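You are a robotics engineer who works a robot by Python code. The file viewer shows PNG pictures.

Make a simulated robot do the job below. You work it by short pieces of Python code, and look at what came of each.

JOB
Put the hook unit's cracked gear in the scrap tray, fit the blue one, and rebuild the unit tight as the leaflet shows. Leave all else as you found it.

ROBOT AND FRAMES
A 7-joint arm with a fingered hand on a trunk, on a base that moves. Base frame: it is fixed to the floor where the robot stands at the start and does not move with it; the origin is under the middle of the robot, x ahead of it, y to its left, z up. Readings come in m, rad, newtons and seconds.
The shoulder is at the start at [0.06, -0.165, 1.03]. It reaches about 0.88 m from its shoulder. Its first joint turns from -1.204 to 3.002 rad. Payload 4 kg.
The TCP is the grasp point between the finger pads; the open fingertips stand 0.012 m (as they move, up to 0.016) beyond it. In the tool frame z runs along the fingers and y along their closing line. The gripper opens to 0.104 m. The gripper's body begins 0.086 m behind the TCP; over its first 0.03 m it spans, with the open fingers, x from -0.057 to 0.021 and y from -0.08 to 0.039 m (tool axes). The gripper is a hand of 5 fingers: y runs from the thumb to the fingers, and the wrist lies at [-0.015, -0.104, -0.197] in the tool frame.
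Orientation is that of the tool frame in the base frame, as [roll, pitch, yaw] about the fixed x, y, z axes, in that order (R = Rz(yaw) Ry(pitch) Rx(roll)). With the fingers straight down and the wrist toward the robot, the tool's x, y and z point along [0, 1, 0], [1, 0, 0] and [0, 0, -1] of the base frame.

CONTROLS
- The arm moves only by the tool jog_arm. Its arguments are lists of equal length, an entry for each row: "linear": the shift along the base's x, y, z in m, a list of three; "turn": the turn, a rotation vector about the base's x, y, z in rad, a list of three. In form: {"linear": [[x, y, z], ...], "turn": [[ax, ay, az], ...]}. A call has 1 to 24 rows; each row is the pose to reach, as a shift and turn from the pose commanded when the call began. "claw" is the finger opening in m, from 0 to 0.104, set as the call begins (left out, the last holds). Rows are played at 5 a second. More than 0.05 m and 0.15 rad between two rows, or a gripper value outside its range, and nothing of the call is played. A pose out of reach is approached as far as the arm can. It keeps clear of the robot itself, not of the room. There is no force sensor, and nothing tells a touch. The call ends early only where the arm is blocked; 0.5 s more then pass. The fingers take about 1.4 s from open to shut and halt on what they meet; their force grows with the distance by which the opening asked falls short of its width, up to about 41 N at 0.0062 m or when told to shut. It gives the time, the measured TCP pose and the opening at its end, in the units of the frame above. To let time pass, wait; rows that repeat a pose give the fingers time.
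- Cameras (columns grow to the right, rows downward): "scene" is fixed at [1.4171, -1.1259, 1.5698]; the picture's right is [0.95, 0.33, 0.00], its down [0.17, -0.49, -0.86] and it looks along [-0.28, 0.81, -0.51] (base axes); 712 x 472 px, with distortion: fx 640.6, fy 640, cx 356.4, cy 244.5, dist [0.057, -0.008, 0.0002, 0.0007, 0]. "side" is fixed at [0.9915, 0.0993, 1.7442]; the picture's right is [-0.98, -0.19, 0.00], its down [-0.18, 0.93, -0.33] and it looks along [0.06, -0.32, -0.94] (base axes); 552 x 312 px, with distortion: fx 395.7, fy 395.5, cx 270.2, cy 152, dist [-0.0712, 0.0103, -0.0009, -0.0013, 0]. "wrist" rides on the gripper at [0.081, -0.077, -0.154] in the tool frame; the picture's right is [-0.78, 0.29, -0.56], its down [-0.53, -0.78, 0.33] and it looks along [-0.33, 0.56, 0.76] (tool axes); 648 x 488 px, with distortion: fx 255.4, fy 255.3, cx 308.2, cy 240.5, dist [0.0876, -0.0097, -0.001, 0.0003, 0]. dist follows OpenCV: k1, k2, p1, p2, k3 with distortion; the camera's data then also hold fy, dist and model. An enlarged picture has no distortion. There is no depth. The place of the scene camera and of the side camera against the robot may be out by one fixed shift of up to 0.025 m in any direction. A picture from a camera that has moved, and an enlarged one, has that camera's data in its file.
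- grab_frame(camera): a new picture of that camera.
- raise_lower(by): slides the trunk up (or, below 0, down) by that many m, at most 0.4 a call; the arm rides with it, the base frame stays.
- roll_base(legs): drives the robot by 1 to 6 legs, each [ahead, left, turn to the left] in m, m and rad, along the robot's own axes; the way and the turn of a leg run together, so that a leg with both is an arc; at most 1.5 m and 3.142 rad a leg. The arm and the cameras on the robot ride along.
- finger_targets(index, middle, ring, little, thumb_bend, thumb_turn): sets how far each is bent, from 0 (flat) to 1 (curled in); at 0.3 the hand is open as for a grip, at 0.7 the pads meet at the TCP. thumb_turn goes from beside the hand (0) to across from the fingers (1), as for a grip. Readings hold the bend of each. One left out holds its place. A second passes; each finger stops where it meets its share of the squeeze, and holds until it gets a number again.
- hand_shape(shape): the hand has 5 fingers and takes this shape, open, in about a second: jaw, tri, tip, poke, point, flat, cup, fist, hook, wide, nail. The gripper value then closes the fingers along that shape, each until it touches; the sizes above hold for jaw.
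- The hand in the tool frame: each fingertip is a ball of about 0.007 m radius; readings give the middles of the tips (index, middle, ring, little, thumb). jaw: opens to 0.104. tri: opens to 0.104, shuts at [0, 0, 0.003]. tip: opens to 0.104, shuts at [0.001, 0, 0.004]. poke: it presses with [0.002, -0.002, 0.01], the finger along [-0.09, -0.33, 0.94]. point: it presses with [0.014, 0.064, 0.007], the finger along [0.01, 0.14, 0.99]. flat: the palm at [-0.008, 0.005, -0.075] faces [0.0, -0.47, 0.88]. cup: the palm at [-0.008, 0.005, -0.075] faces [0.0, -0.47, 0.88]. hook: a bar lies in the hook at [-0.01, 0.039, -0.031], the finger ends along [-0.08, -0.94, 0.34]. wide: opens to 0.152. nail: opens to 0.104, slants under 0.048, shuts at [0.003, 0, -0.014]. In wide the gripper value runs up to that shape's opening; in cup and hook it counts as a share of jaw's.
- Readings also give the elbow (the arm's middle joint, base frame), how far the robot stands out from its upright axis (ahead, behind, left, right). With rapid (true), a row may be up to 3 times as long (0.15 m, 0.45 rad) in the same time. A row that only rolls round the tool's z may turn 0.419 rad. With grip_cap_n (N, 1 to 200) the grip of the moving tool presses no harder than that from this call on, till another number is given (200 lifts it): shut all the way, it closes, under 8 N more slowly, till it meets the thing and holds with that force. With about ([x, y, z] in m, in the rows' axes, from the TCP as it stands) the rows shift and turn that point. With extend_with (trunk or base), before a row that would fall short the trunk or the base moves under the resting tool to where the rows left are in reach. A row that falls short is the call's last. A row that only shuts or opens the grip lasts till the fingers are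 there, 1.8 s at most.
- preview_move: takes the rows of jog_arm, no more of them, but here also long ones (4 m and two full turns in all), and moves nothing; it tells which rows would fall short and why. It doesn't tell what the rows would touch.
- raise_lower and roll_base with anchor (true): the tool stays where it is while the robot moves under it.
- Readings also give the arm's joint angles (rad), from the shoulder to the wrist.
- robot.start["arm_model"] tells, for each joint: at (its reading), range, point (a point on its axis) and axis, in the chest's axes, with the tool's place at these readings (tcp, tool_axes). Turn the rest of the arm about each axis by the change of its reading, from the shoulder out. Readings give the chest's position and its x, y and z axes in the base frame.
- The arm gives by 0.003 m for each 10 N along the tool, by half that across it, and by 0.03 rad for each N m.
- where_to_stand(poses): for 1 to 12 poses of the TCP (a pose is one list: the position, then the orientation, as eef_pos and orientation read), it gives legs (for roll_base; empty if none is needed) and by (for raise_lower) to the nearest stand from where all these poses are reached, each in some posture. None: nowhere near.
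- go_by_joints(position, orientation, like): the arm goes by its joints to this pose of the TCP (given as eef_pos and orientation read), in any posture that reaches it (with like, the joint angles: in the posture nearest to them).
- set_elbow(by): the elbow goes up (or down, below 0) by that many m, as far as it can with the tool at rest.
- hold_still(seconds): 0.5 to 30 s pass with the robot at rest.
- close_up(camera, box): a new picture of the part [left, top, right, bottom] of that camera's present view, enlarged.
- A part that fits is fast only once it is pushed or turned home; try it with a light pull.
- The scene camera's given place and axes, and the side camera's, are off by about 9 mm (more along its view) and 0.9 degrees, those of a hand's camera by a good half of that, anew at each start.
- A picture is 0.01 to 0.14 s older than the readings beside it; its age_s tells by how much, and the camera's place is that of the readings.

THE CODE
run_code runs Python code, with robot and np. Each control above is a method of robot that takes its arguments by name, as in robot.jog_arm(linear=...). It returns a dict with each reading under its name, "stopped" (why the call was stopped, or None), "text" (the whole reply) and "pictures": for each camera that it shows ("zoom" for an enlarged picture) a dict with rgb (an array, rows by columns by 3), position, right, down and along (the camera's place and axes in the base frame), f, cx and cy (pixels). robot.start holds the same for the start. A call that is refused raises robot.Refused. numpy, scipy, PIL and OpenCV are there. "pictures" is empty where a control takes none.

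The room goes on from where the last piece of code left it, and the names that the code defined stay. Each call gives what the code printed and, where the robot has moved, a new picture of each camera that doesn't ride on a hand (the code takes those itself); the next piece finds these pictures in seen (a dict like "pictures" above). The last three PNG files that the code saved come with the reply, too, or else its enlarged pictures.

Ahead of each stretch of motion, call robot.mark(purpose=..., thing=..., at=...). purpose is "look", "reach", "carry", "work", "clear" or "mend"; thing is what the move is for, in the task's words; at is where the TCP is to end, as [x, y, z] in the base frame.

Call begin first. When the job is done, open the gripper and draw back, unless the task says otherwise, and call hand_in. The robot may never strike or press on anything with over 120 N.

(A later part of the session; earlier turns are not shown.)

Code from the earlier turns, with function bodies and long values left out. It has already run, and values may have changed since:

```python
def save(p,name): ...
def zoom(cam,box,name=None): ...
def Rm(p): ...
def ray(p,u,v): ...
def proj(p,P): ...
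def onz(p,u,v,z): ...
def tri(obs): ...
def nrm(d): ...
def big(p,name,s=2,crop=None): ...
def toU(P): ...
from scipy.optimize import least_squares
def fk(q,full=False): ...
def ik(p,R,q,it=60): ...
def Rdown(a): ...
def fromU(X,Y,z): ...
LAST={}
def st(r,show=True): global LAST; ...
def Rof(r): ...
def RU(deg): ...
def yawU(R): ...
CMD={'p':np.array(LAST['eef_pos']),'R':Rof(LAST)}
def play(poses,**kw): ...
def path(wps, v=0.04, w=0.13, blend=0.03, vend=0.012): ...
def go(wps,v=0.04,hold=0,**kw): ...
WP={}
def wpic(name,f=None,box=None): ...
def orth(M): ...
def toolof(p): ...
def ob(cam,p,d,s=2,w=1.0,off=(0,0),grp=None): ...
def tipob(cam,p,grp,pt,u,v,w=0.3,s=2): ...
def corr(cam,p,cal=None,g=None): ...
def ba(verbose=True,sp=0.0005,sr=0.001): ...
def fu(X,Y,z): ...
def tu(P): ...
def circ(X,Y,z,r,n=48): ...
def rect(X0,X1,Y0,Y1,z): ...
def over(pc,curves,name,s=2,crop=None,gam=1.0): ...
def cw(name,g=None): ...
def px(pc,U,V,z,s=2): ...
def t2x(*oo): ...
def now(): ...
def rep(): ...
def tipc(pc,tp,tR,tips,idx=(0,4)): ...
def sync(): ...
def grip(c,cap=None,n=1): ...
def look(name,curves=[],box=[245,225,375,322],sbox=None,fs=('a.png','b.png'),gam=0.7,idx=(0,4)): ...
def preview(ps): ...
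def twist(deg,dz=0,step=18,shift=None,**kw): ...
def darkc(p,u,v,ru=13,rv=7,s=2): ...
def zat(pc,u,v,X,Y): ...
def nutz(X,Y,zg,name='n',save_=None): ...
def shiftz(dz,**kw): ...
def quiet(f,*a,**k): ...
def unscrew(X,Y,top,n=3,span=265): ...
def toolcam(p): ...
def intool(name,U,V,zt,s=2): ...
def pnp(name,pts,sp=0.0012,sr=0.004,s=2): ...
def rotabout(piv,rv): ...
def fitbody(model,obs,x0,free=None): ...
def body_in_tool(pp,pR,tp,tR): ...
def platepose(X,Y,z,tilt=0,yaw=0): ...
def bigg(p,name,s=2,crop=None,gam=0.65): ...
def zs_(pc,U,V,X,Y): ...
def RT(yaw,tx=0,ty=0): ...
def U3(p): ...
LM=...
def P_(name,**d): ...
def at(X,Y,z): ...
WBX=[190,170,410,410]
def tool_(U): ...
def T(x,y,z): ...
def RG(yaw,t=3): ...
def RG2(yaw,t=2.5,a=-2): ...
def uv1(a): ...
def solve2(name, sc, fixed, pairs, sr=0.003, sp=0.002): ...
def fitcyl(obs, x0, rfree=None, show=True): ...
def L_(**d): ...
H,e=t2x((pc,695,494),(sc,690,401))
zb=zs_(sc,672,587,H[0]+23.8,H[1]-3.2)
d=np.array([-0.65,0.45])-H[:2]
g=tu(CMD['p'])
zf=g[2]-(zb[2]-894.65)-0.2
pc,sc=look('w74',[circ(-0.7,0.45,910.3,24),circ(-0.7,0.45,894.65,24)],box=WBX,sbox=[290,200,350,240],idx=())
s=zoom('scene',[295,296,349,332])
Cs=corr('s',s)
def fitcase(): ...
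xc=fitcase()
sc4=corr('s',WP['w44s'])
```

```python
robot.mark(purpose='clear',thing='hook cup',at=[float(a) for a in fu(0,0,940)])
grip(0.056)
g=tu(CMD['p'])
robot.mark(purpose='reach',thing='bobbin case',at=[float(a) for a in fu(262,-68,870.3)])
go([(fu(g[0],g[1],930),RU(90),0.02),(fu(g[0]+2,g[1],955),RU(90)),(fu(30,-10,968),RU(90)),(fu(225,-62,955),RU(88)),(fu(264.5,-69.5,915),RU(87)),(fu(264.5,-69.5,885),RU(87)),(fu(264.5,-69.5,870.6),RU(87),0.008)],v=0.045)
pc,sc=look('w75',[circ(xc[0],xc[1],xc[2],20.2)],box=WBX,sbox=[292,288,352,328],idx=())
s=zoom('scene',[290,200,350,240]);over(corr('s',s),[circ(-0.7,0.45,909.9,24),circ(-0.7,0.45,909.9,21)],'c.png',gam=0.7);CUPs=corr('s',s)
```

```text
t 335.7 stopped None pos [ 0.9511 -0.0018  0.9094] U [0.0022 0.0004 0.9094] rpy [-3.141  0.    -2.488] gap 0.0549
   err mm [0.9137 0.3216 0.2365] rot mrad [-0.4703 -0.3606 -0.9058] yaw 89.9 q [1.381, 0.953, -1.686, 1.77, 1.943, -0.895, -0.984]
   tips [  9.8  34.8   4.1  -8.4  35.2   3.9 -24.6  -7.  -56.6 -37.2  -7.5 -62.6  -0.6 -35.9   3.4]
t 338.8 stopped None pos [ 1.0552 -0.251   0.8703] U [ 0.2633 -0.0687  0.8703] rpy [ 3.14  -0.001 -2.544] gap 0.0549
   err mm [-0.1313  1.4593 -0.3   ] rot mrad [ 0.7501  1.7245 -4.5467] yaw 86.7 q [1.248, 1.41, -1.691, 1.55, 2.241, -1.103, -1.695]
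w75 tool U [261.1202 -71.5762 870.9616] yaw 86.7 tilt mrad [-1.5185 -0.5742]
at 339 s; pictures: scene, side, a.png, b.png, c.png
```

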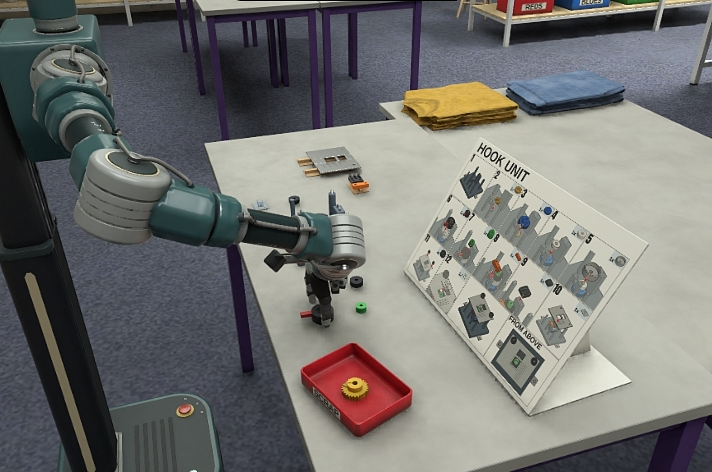

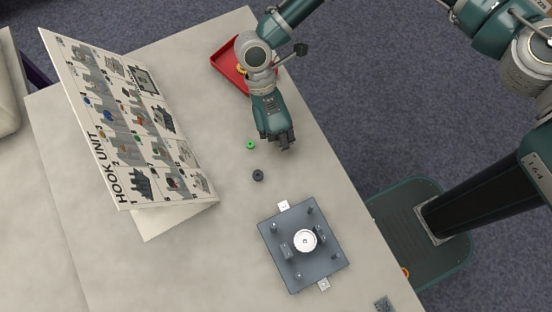

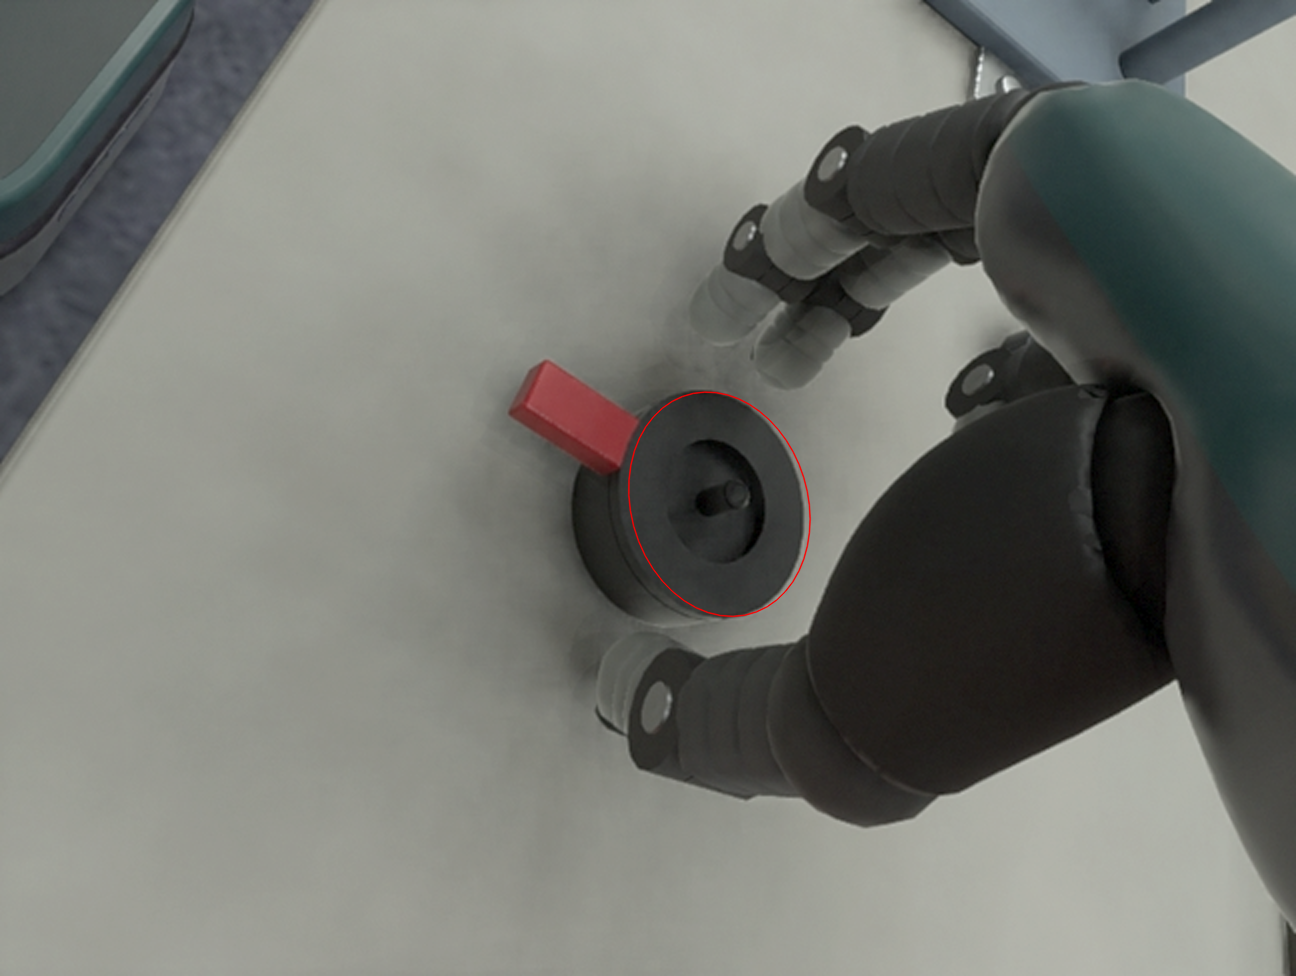

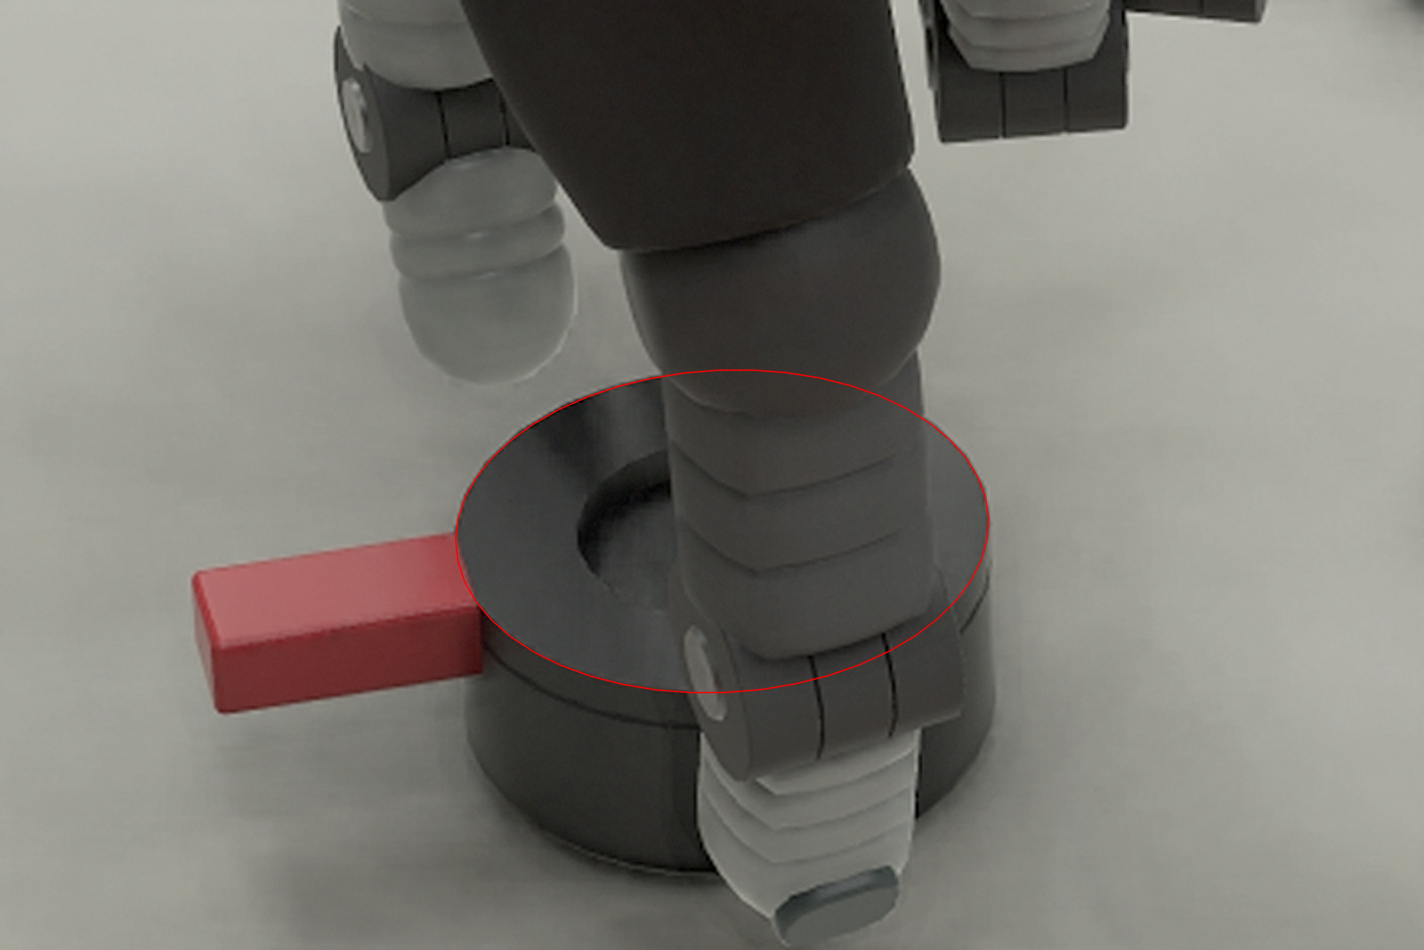

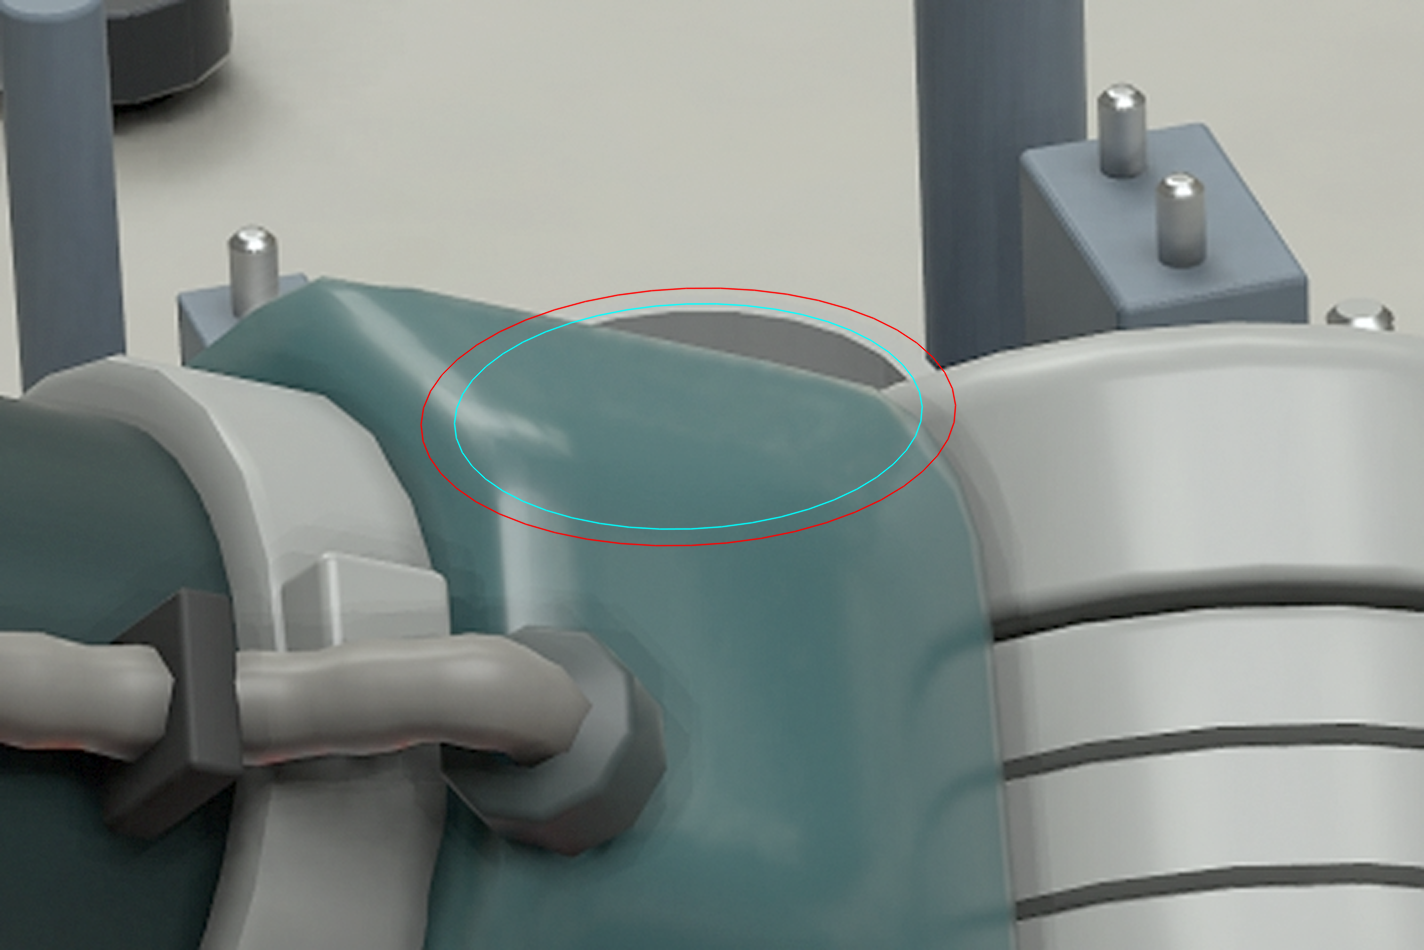

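```python
tp,tR,pc=solve2('w75',sc,[(fu(xc[0],xc[1],xc[2]),(712,504)),(fu(xc[0],xc[1],875.4),(735,493)),(fu(255.1,-107.0,868.7),(547,362))],[((745,235),(355,115)),((657,706),(705,672))])
print('case in tool',tR.T@(fu(*xc[:3])-tp)*1000)
s=zoom('side',[275,224,335,258]);CUPd=corr('d',s);over(CUPd,[circ(-0.7,0.45,909.9,24),circ(-0.7,0.45,909.9,21),np.array([LM['shaft']]),np.array([LM['gpL']]),np.array([LM['gpR']]),np.array([LM['pinL']]),np.array([LM['pinR']])],'a.png',gam=1.3)
```

```text
w75 tool [259.6327 -69.2788 870.433 ] vs cmd [-4.8673  0.2212 -0.167 ] yaw 86.84 tilt [-1.   1.6] res [ 1.2 -2.2  1.5  1.1 -0.2  0.9 -2.2 -1.3]
case in tool [-1.403  -2.8154  2.0507]
at 339 s; pictures: a.png
```

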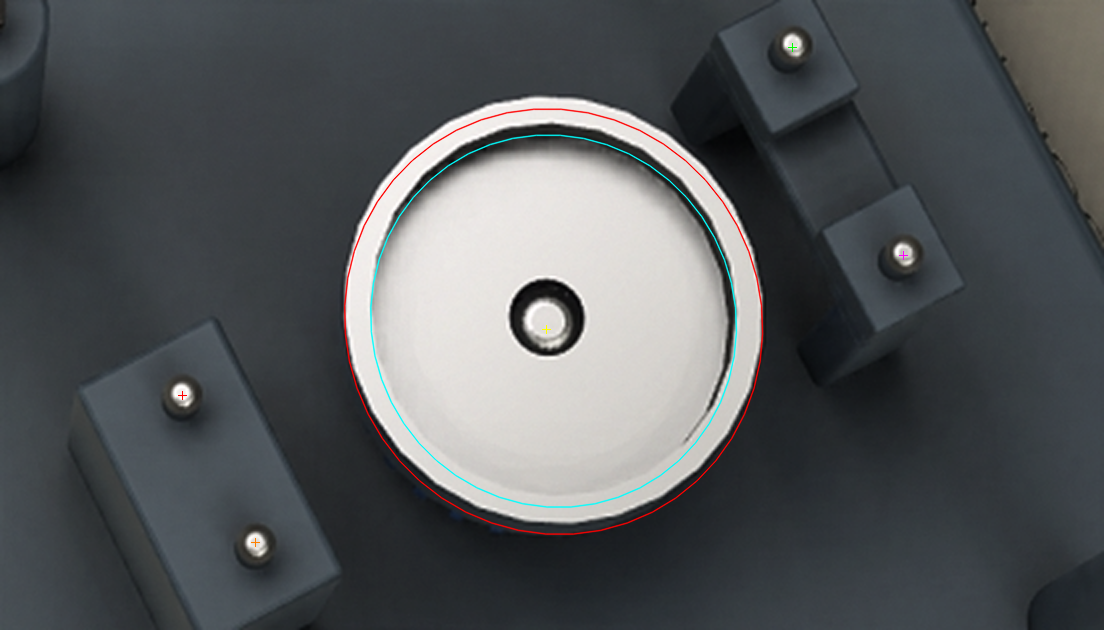

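```python
g=tu(CMD['p'])
play([(fu(g[0]+1.7,g[1]+1.1,g[2]-0.2),CMD['R'])])
grip(0.0,cap=8)
assert 0.028<LAST['finger_gap']<0.040
robot.mark(purpose='carry',thing='bobbin case',at=[float(a) for a in fu(-1.5,0,921.5)])
g=tu(CMD['p'])
go([(fu(g[0],g[1],882),RU(87),0.012),(fu(g[0]-2,g[1],915),RU(87)),(fu(215,-58,968),RU(88)),(fu(25,-8,975),RU(90.5)),(fu(1.3,0,960),RU(90.8)),(fu(1.3,0,937),RU(90.8),0.012)],v=0.04)
pc,sc=look('w76',[],box=WBX,sbox=[290,195,350,235],idx=(),gam=0.55)
print(np.array(LAST['fingertips'])*1000)
```

```text
t 339.3 stopped None pos [ 1.0557 -0.2513  0.8692] U [ 0.2638 -0.0685  0.8692] rpy [ 3.14  -0.001 -2.544] gap 0.0549
   err mm [-1.5389  1.8384 -1.2   ] rot mrad [ 0.7501  1.7245 -4.5467] yaw 86.7 q [1.246, 1.407, -1.689, 1.539, 2.244, -1.107, -1.702]
t 340.7 stopped None pos [ 1.0556 -0.2514  0.8693] U [ 0.2638 -0.0686  0.8693] rpy [ 3.14  -0.001 -2.544] gap 0.0351
   err mm [-1.6389  1.7384 -1.1   ] rot mrad [ 0.7501  1.7245 -4.5467] yaw 86.7 q [1.246, 1.407, -1.689, 1.541, 2.243, -1.107, -1.702]
   tips [  8.9  23.9   3.7  -9.6  24.3   3.3 -25.1  -7.  -56.5 -37.   -8.  -62.7  -0.4 -26.5   4. ]
t 343.8 stopped None pos [0.9486 0.0003 0.9352] U [-0.001  -0.0003  0.9352] rpy [ 3.135  0.001 -2.478] gap 0.0341
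   err mm [-1.6434  1.6398 -1.8   ] rot mrad [ 5.8016  3.2871 -4.8651] yaw 90.5 q [1.408, 0.962, -1.656, 1.789, 1.96, -0.939, -0.967]
w76 tool U [ -0.5226  -1.6356 936.4765] yaw 90.64 tilt mrad [-7.4456  2.3465]
[[  8.8  23.3   2.9]
 [ -9.1  22.8   4. ]
 [-24.9  -3.7 -65.2]
 [-37.2  -6.6 -69.9]
 [ -0.4 -26.5   4. ]]
at 344 s; pictures: scene, side, a.png, b.png
```

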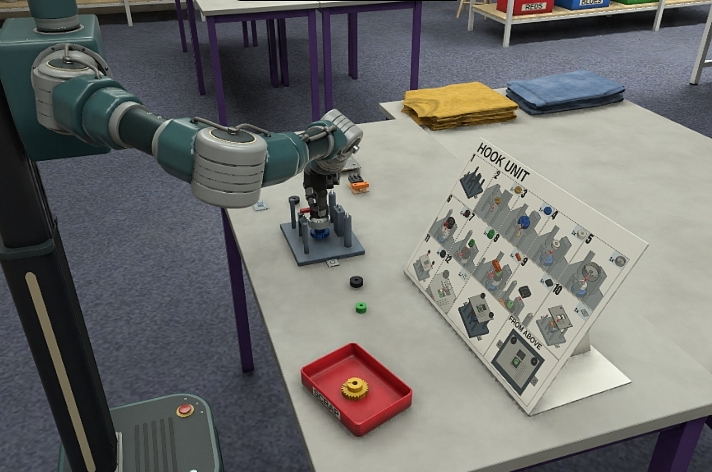

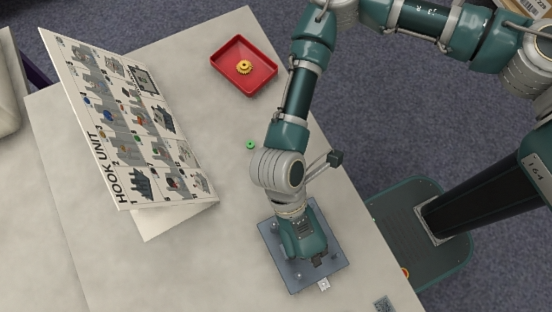

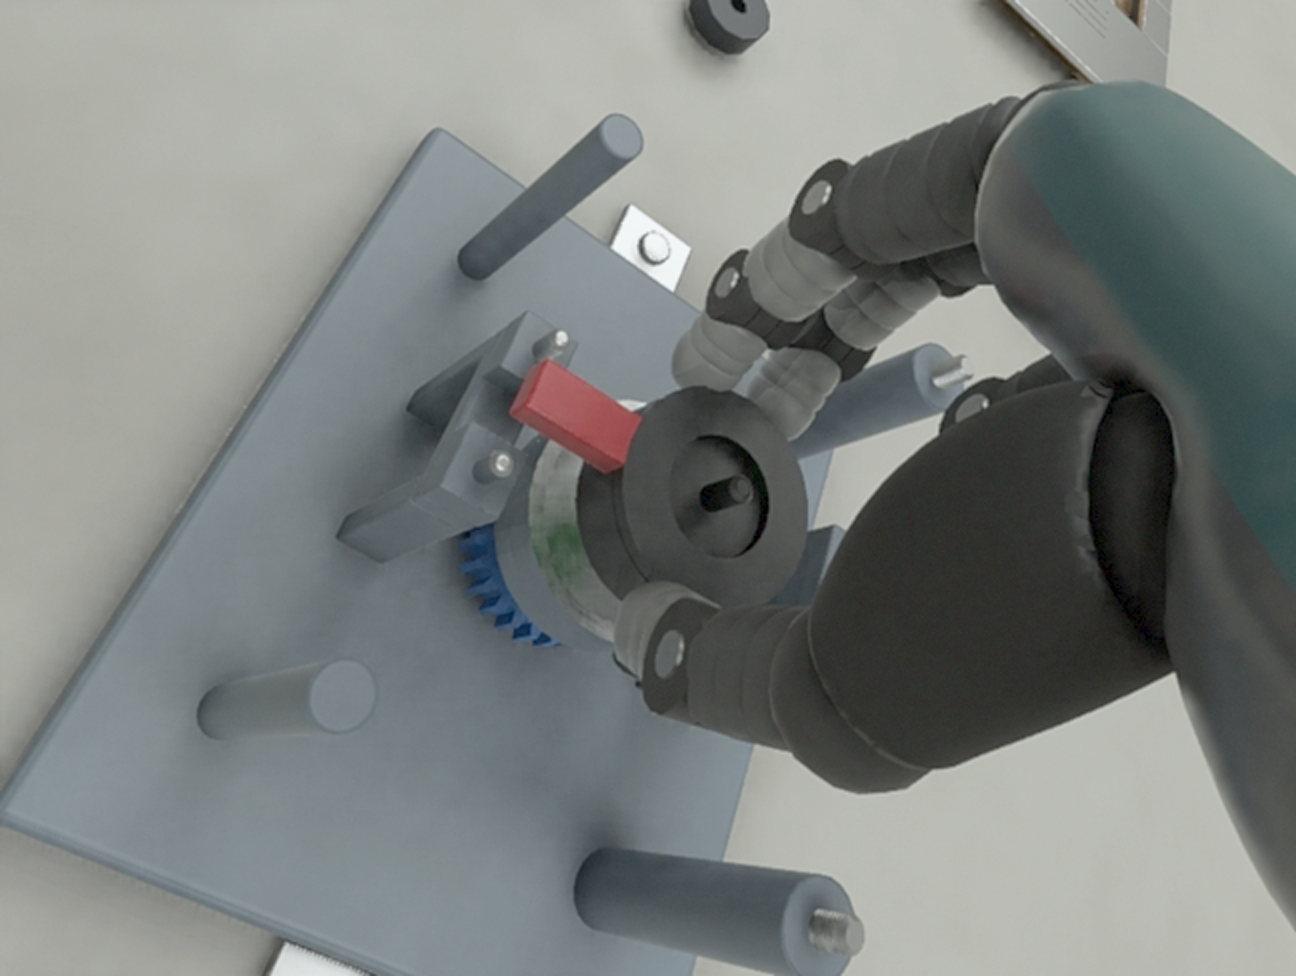

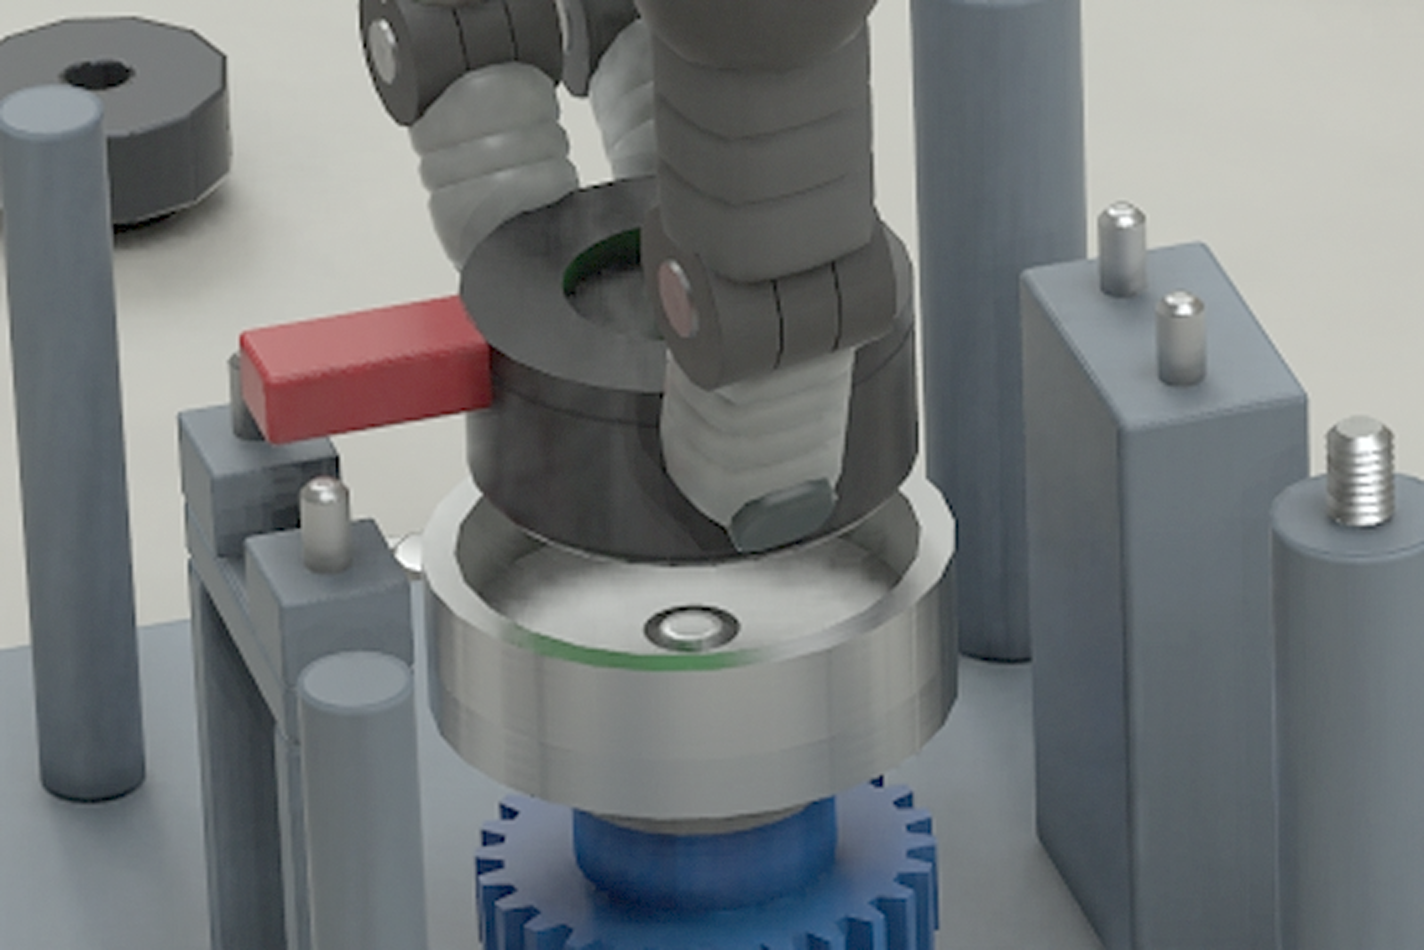

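```python
tp,tR,pc=solve2('w76',sc,L_(postFL=(621,137),postFR=(343,695),boltL=(655,247),gpL=(561,339),gpR=(502,462),studR=(853,934)),[((728,283),(383,53)),((670,652),(678,298))])
x,cf=fitcyl([(sc,[(459,295),(600,384),(650,390),(530,210),(600,184),(640,177),(890,225),(912,280)],0,20.2),(sc,[(468,460),(500,508),(560,545),(640,563),(690,565),(870,513),(918,440)],-18,20.2),(pc,[(623,485),(700,387),(770,415),(807,510),(790,578),(640,415),(632,540)],0,20.2),(pc,[(578,505),(590,560),(582,468)],-18,20.2),(pc,[(741,489)],7,0)],[0,0,935])
print('bottom',x[:2]-18*x[3:5])
y,cg=fitcyl([(sc,[(423,550),(957,525),(690,670),(500,638),(880,625)],0,24),(sc,[(440,735),(520,792),(690,820),(860,783),(950,715)],-15.3,24),(pc,[(529,505),(545,570),(580,618),(625,401),(548,440)],0,24),(pc,[(496,540),(520,610),(560,645)],-15.3,24)],[0,0,910])
for a,b in [((549,362),(244,334)),((520,400),(269,378))]: print(t2x((pc,*a),(sc,*b)))
for b in [(244,334),(269,378),(459,296),(487,342)]: print(px(sc,*b,x[2]+0.3))
cs=[cf(0,20.2),cf(-18,20.2),cg(0,24),cg(-15.3,24),cg(0,20.9)]
over(sc,cs,'b.png',gam=0.6);over(pc,cs,'a.png',s=4,crop=[800,600,1800,1400],gam=0.6)
```

```text
w76 tool [ -1.6766  -0.4931 936.522 ] vs cmd [-2.9766 -0.4931 -0.478 ] yaw 90.65 tilt [-7.8  1.8] res [-0.2  0.2 -0.8 -0.5 -0.4 -0.5  1.1 -0.1  1.4  0.9 -0.1  0.2 -1.5  0. ]
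centre [ -0.1563   1.1382 935.9599] lean deg (top toward +X,+Y) [ 0.3184 -0.7767] r [] rms 1.45
bottom [-0.2563  1.3822]
centre [  0.0248   0.3407 909.6281] lean deg (top toward +X,+Y) [-0.3955 -0.1233] r [] rms 0.87
(array([ -3.7478, -38.3911, 935.4451]), array([0.02, 0.02]))
(array([  4.9944, -39.1566, 935.2699]), array([0.83, 0.83]))
[ -2.236  -38.7489 936.2599]
[  6.4835 -38.6786 936.2599]
[ -2.8766 -18.9574 936.2599]
[  6.3341 -18.8375 936.2599]
at 344 s; pictures: b.png, a.png
```

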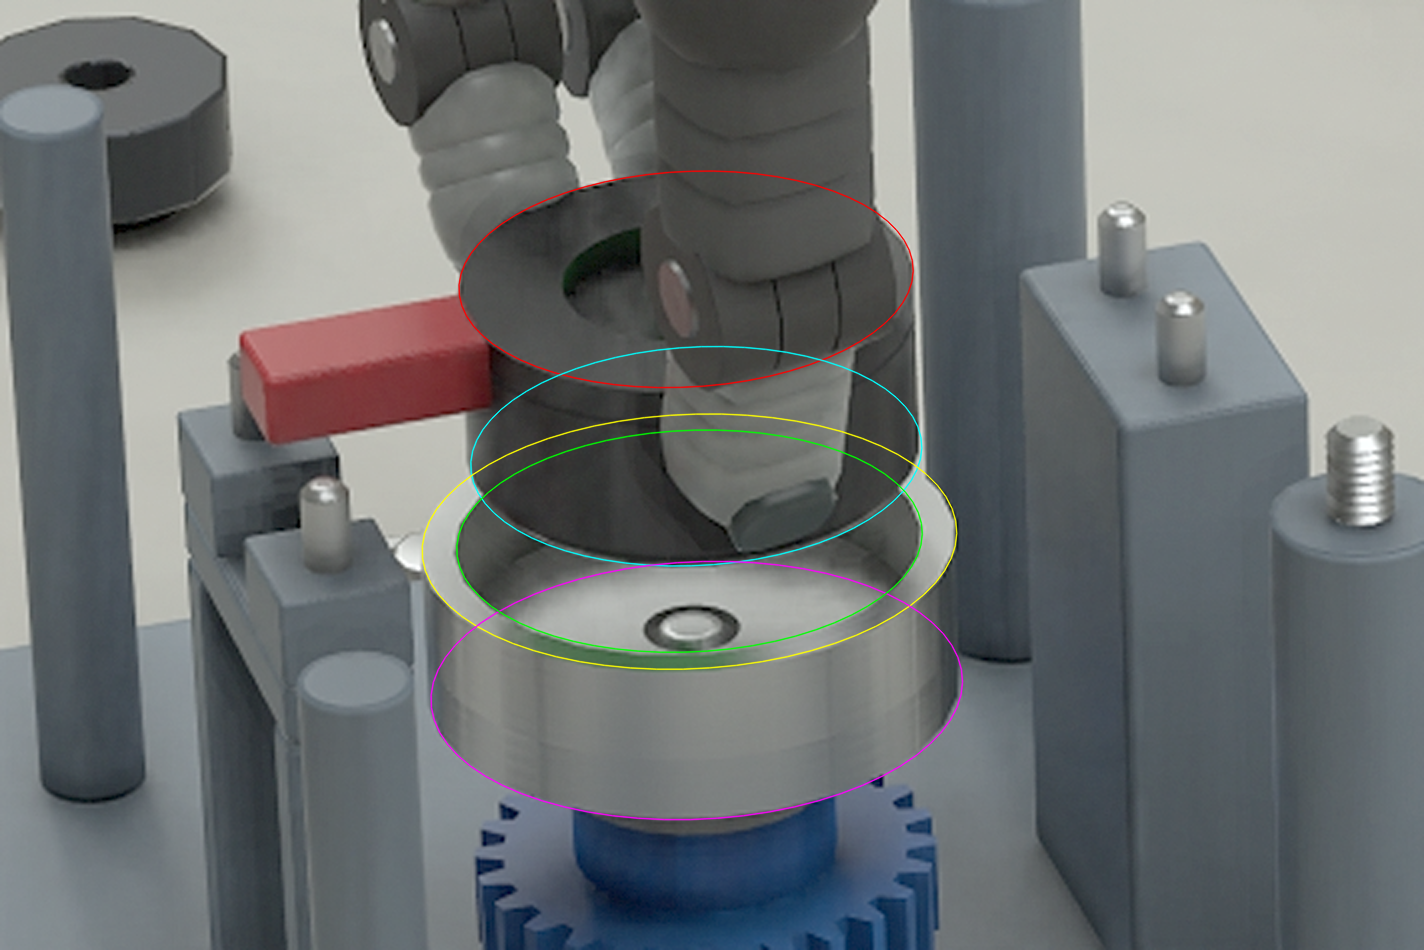

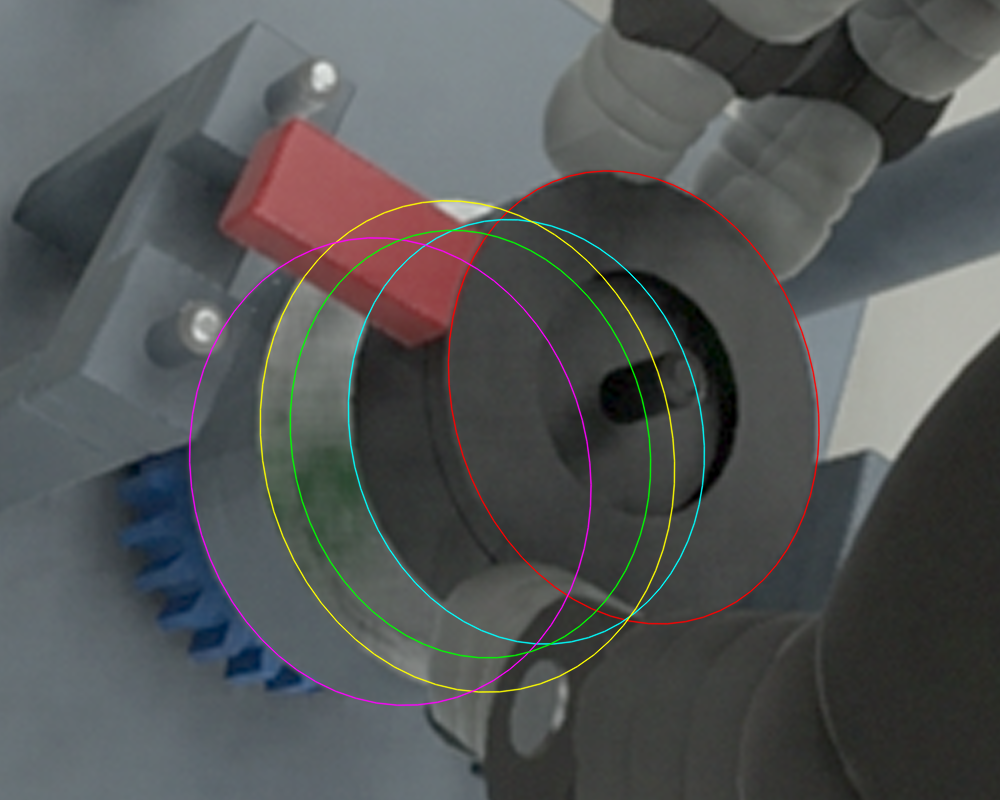

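```python
g=tu(CMD['p'])
go([(fu(g[0]+0.15,g[1]-0.85,933),RU(89.9),0.003),(fu(g[0]+0.15,g[1]-0.85,921.5),RU(89.9),0.003)],v=0.003)
pc,sc=look('w77',[circ(0,0.3,920.5,20.2)],box=WBX,sbox=[290,195,350,235],idx=(),gam=0.55)
print(np.array(LAST['fingertips'])*1000)
```

```text
t 345.5 stopped None pos [ 0.9502 -0.0014  0.9219] U [ 0.0013 -0.0001  0.9219] rpy [ 3.137 -0.003 -2.491] gap 0.034
   err mm [0.5397 0.5763 0.4   ] rot mrad [ 1.8319  5.1707 -2.1674] yaw 89.8 q [1.382, 0.958, -1.662, 1.78, 1.943, -0.915, -0.967]
w77 tool U [  0.1678  -3.117  922.3739] yaw 89.83 tilt mrad [-5.619  -0.7727]
[[  8.8  23.3   2.9]
 [ -9.1  22.8   4. ]
 [-24.9  -3.7 -65.2]
 [-37.2  -6.6 -69.9]
 [  0.6 -25.1   2.7]]
at 346 s; pictures: scene, side, a.png, b.png
```

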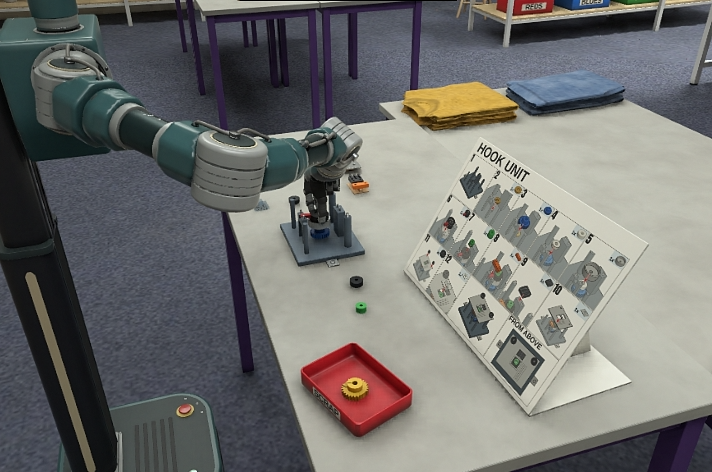

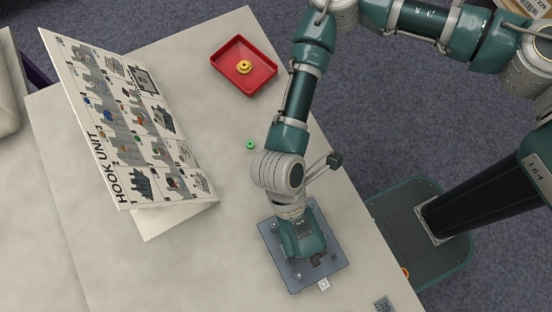

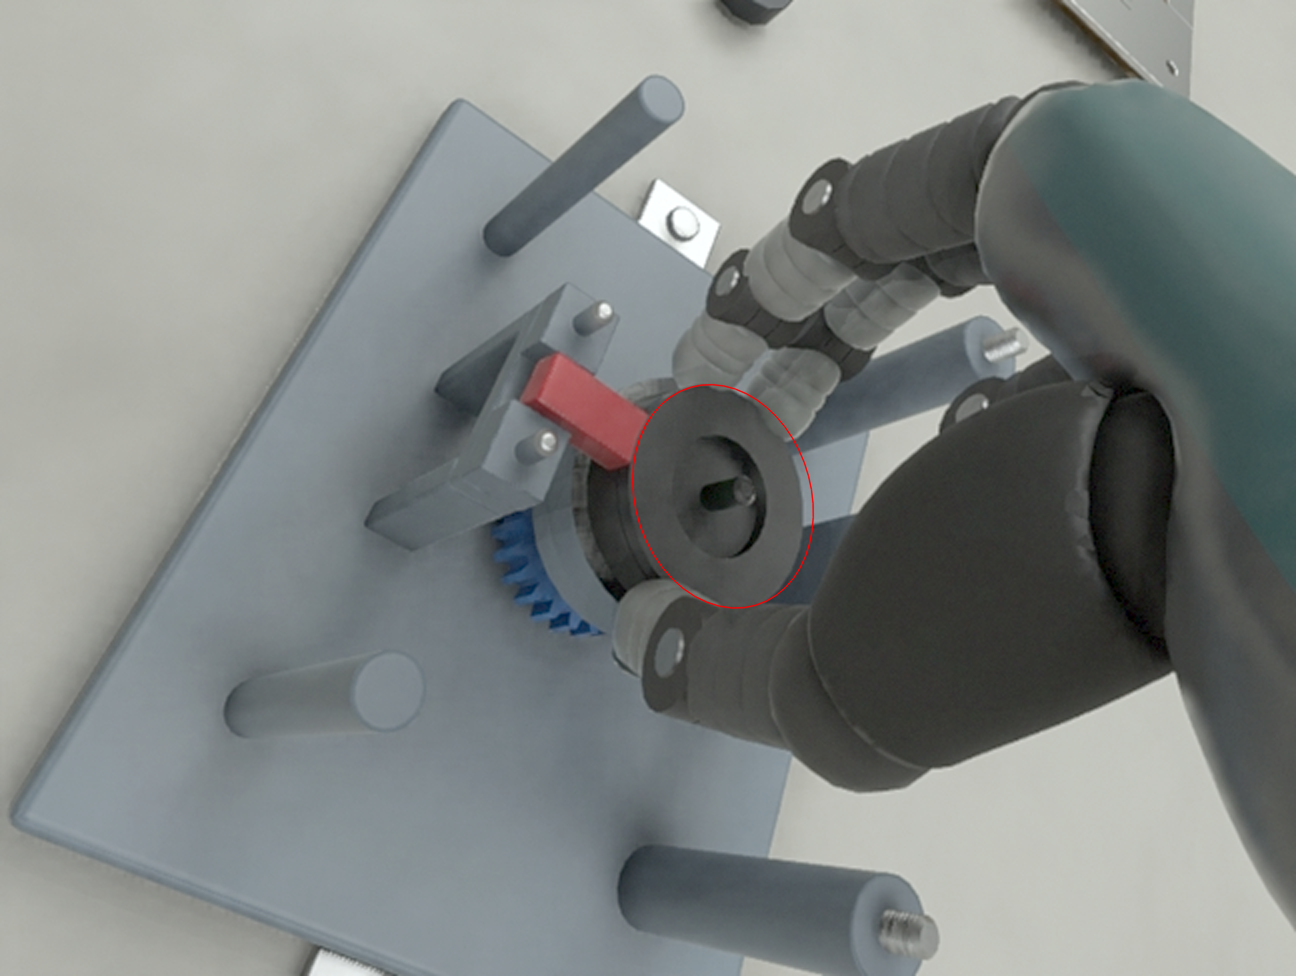

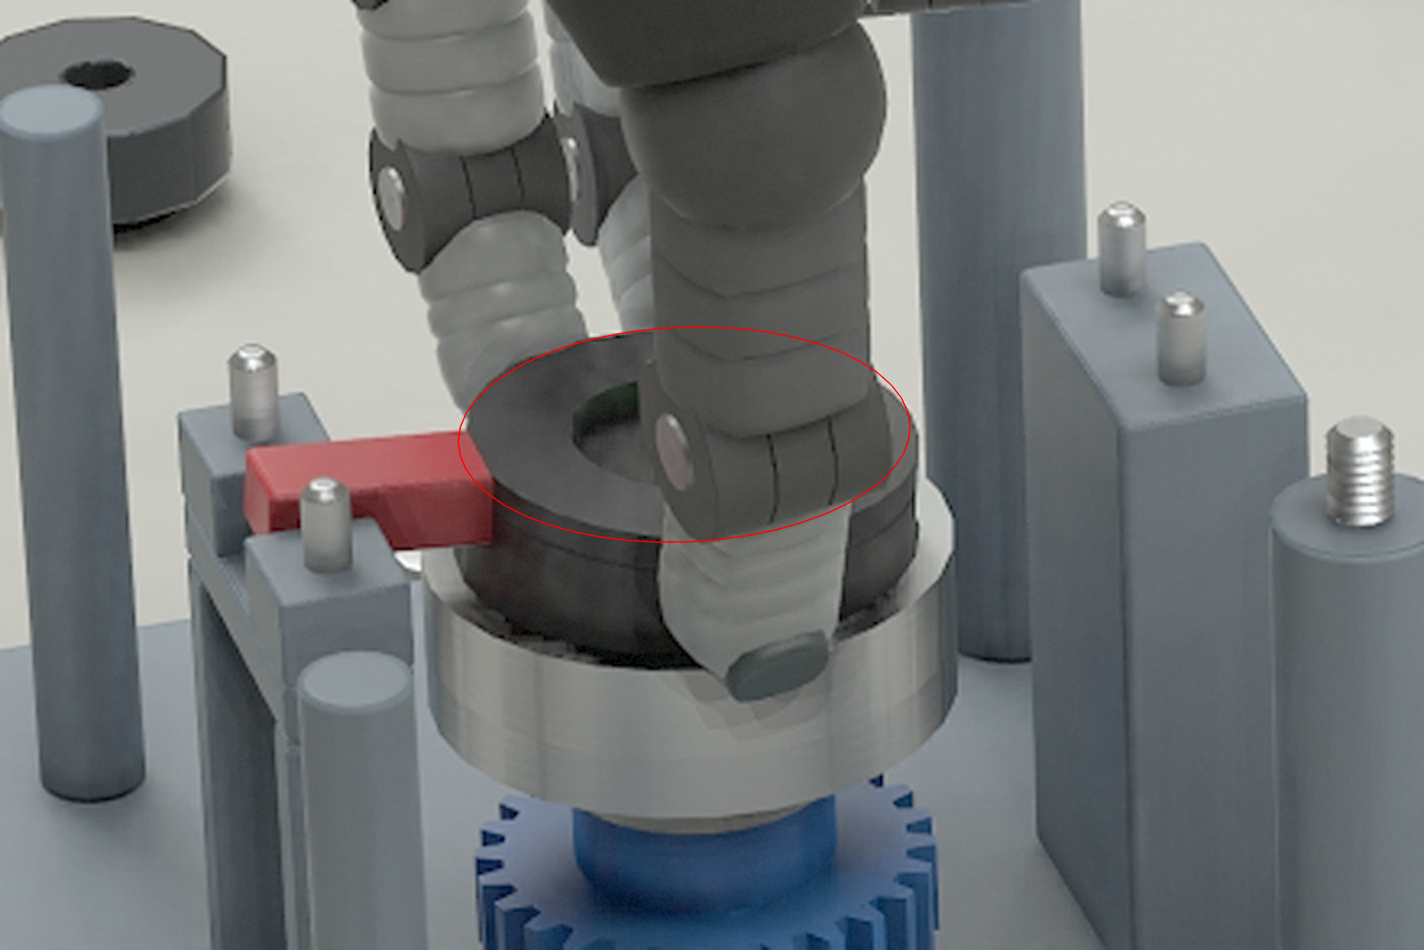

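```python
tp,tR,pc=solve2('w77',sc,L_(postFL=(661,100),postFR=(388,690),boltL=(683,223),gpL=(604,311),gpR=(547,441),studR=(927,936)),[((728,279),(391,198)),((670,652),(673,450))])
p=wpic('w77i',box=[240,225,348,306]);bigg(p,'a.png',gam=0.55)
for a,b in [((559,354),(250,449)),((532,398),(272,492))]: print(t2x((pc,*a),(sc,*b)))
```

```text
w77 tool [ -0.5297  -0.9183 922.0171] vs cmd [-1.9797 -0.0683  0.5171] yaw 89.86 tilt [-6.2 -1.2] res [-0.6 -0.1 -0.3 -0.6 -0.2 -0.6  1.   0.3  1.2  0.9  0.1  0.3 -1.  -0.8]
(array([ -3.9294, -38.5392, 923.7698]), array([0.07, 0.07]))
(array([  5.9638, -39.4111, 924.4988]), array([0.51, 0.51]))
at 346 s; pictures: a.png
```

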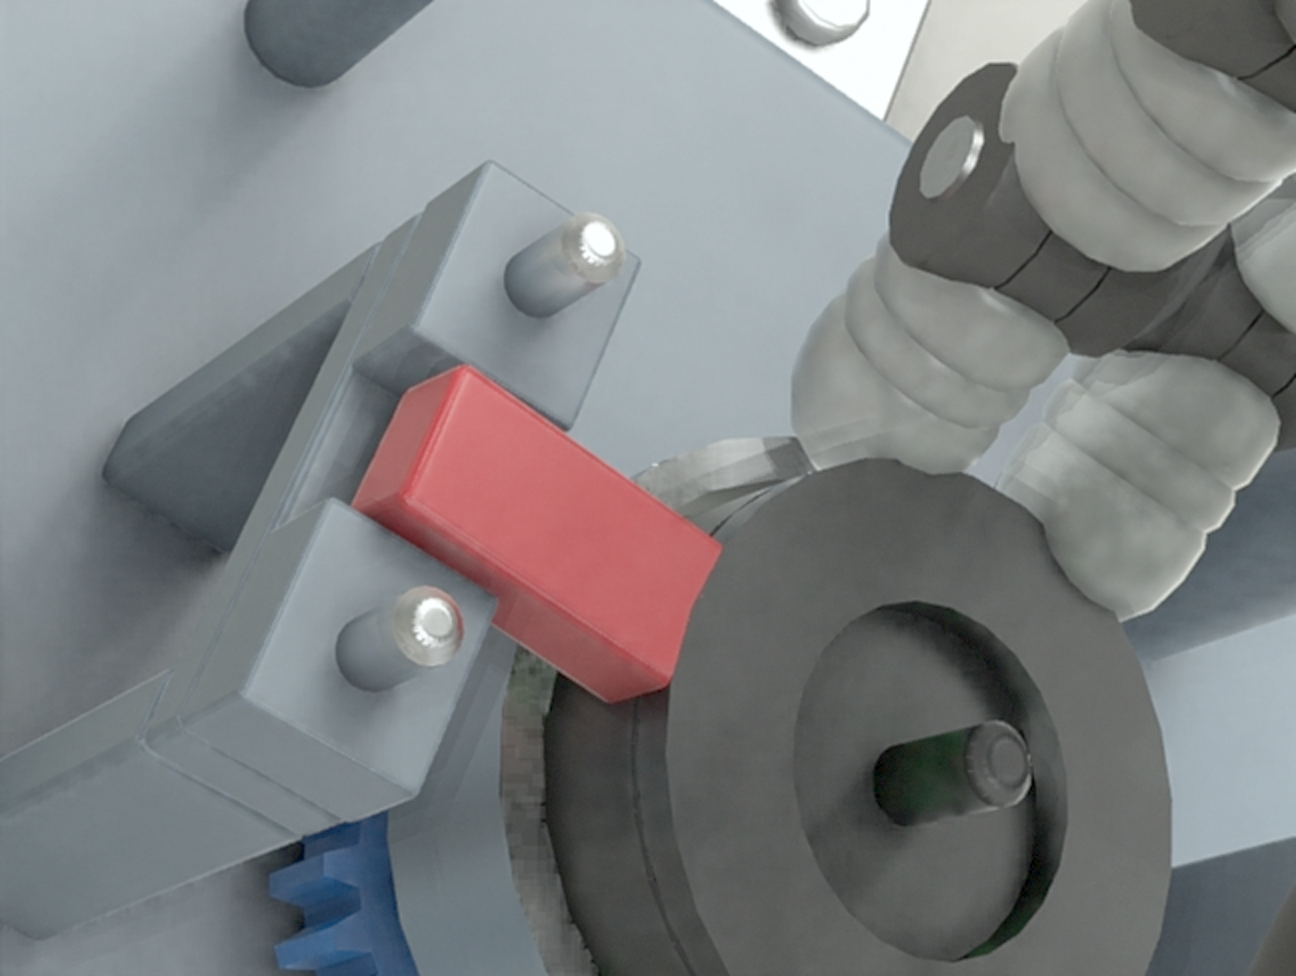

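```python
robot.mark(purpose='clear',thing='bobbin case',at=[float(a) for a in fu(0,0,945)])
grip(0.05)
g=tu(CMD['p'])
go([(fu(g[0],g[1],945),RU(90),0.015)],v=0.02)
pc,sc=look('w78',[circ(0,0.3,918.5,20.2)],box=WBX,sbox=[290,195,350,235],idx=(),gam=0.55)
s=zoom('scene',[335,290,389,326]);Bs=corr('s',s);bigg(s,'c.png')
```

```text
t 347.1 stopped None pos [ 0.9504 -0.001   0.9214] U [0.0011 0.0003 0.9214] rpy [ 3.137 -0.003 -2.491] gap 0.0494
   err mm [ 0.7397  0.9763 -0.1   ] rot mrad [ 1.8319  5.1707 -2.1674] yaw 89.8 q [1.381, 0.956, -1.662, 1.778, 1.941, -0.915, -0.969]
   tips [  9.1  31.9   3.8  -8.7  32.4   4.4 -24.5  -6.3 -57.9 -37.2  -8.1 -63.8  -0.1 -32.5   3. ]
t 347.9 stopped None pos [ 0.9512 -0.0006  0.9442] U [0.0013 0.0012 0.9442] rpy [ 3.137 -0.001 -2.491] gap 0.0494
   err mm [ 1.5397  1.3763 -0.8   ] rot mrad [ 3.0418  3.5833 -3.9081] yaw 89.8 q [1.414, 0.967, -1.637, 1.796, 1.953, -0.955, -0.939]
w78 tool U [  0.4249  -0.495  944.8221] yaw 89.8 tilt mrad [-4.42  -0.255]
at 348 s; pictures: scene, side, a.png, b.png, c.png
```

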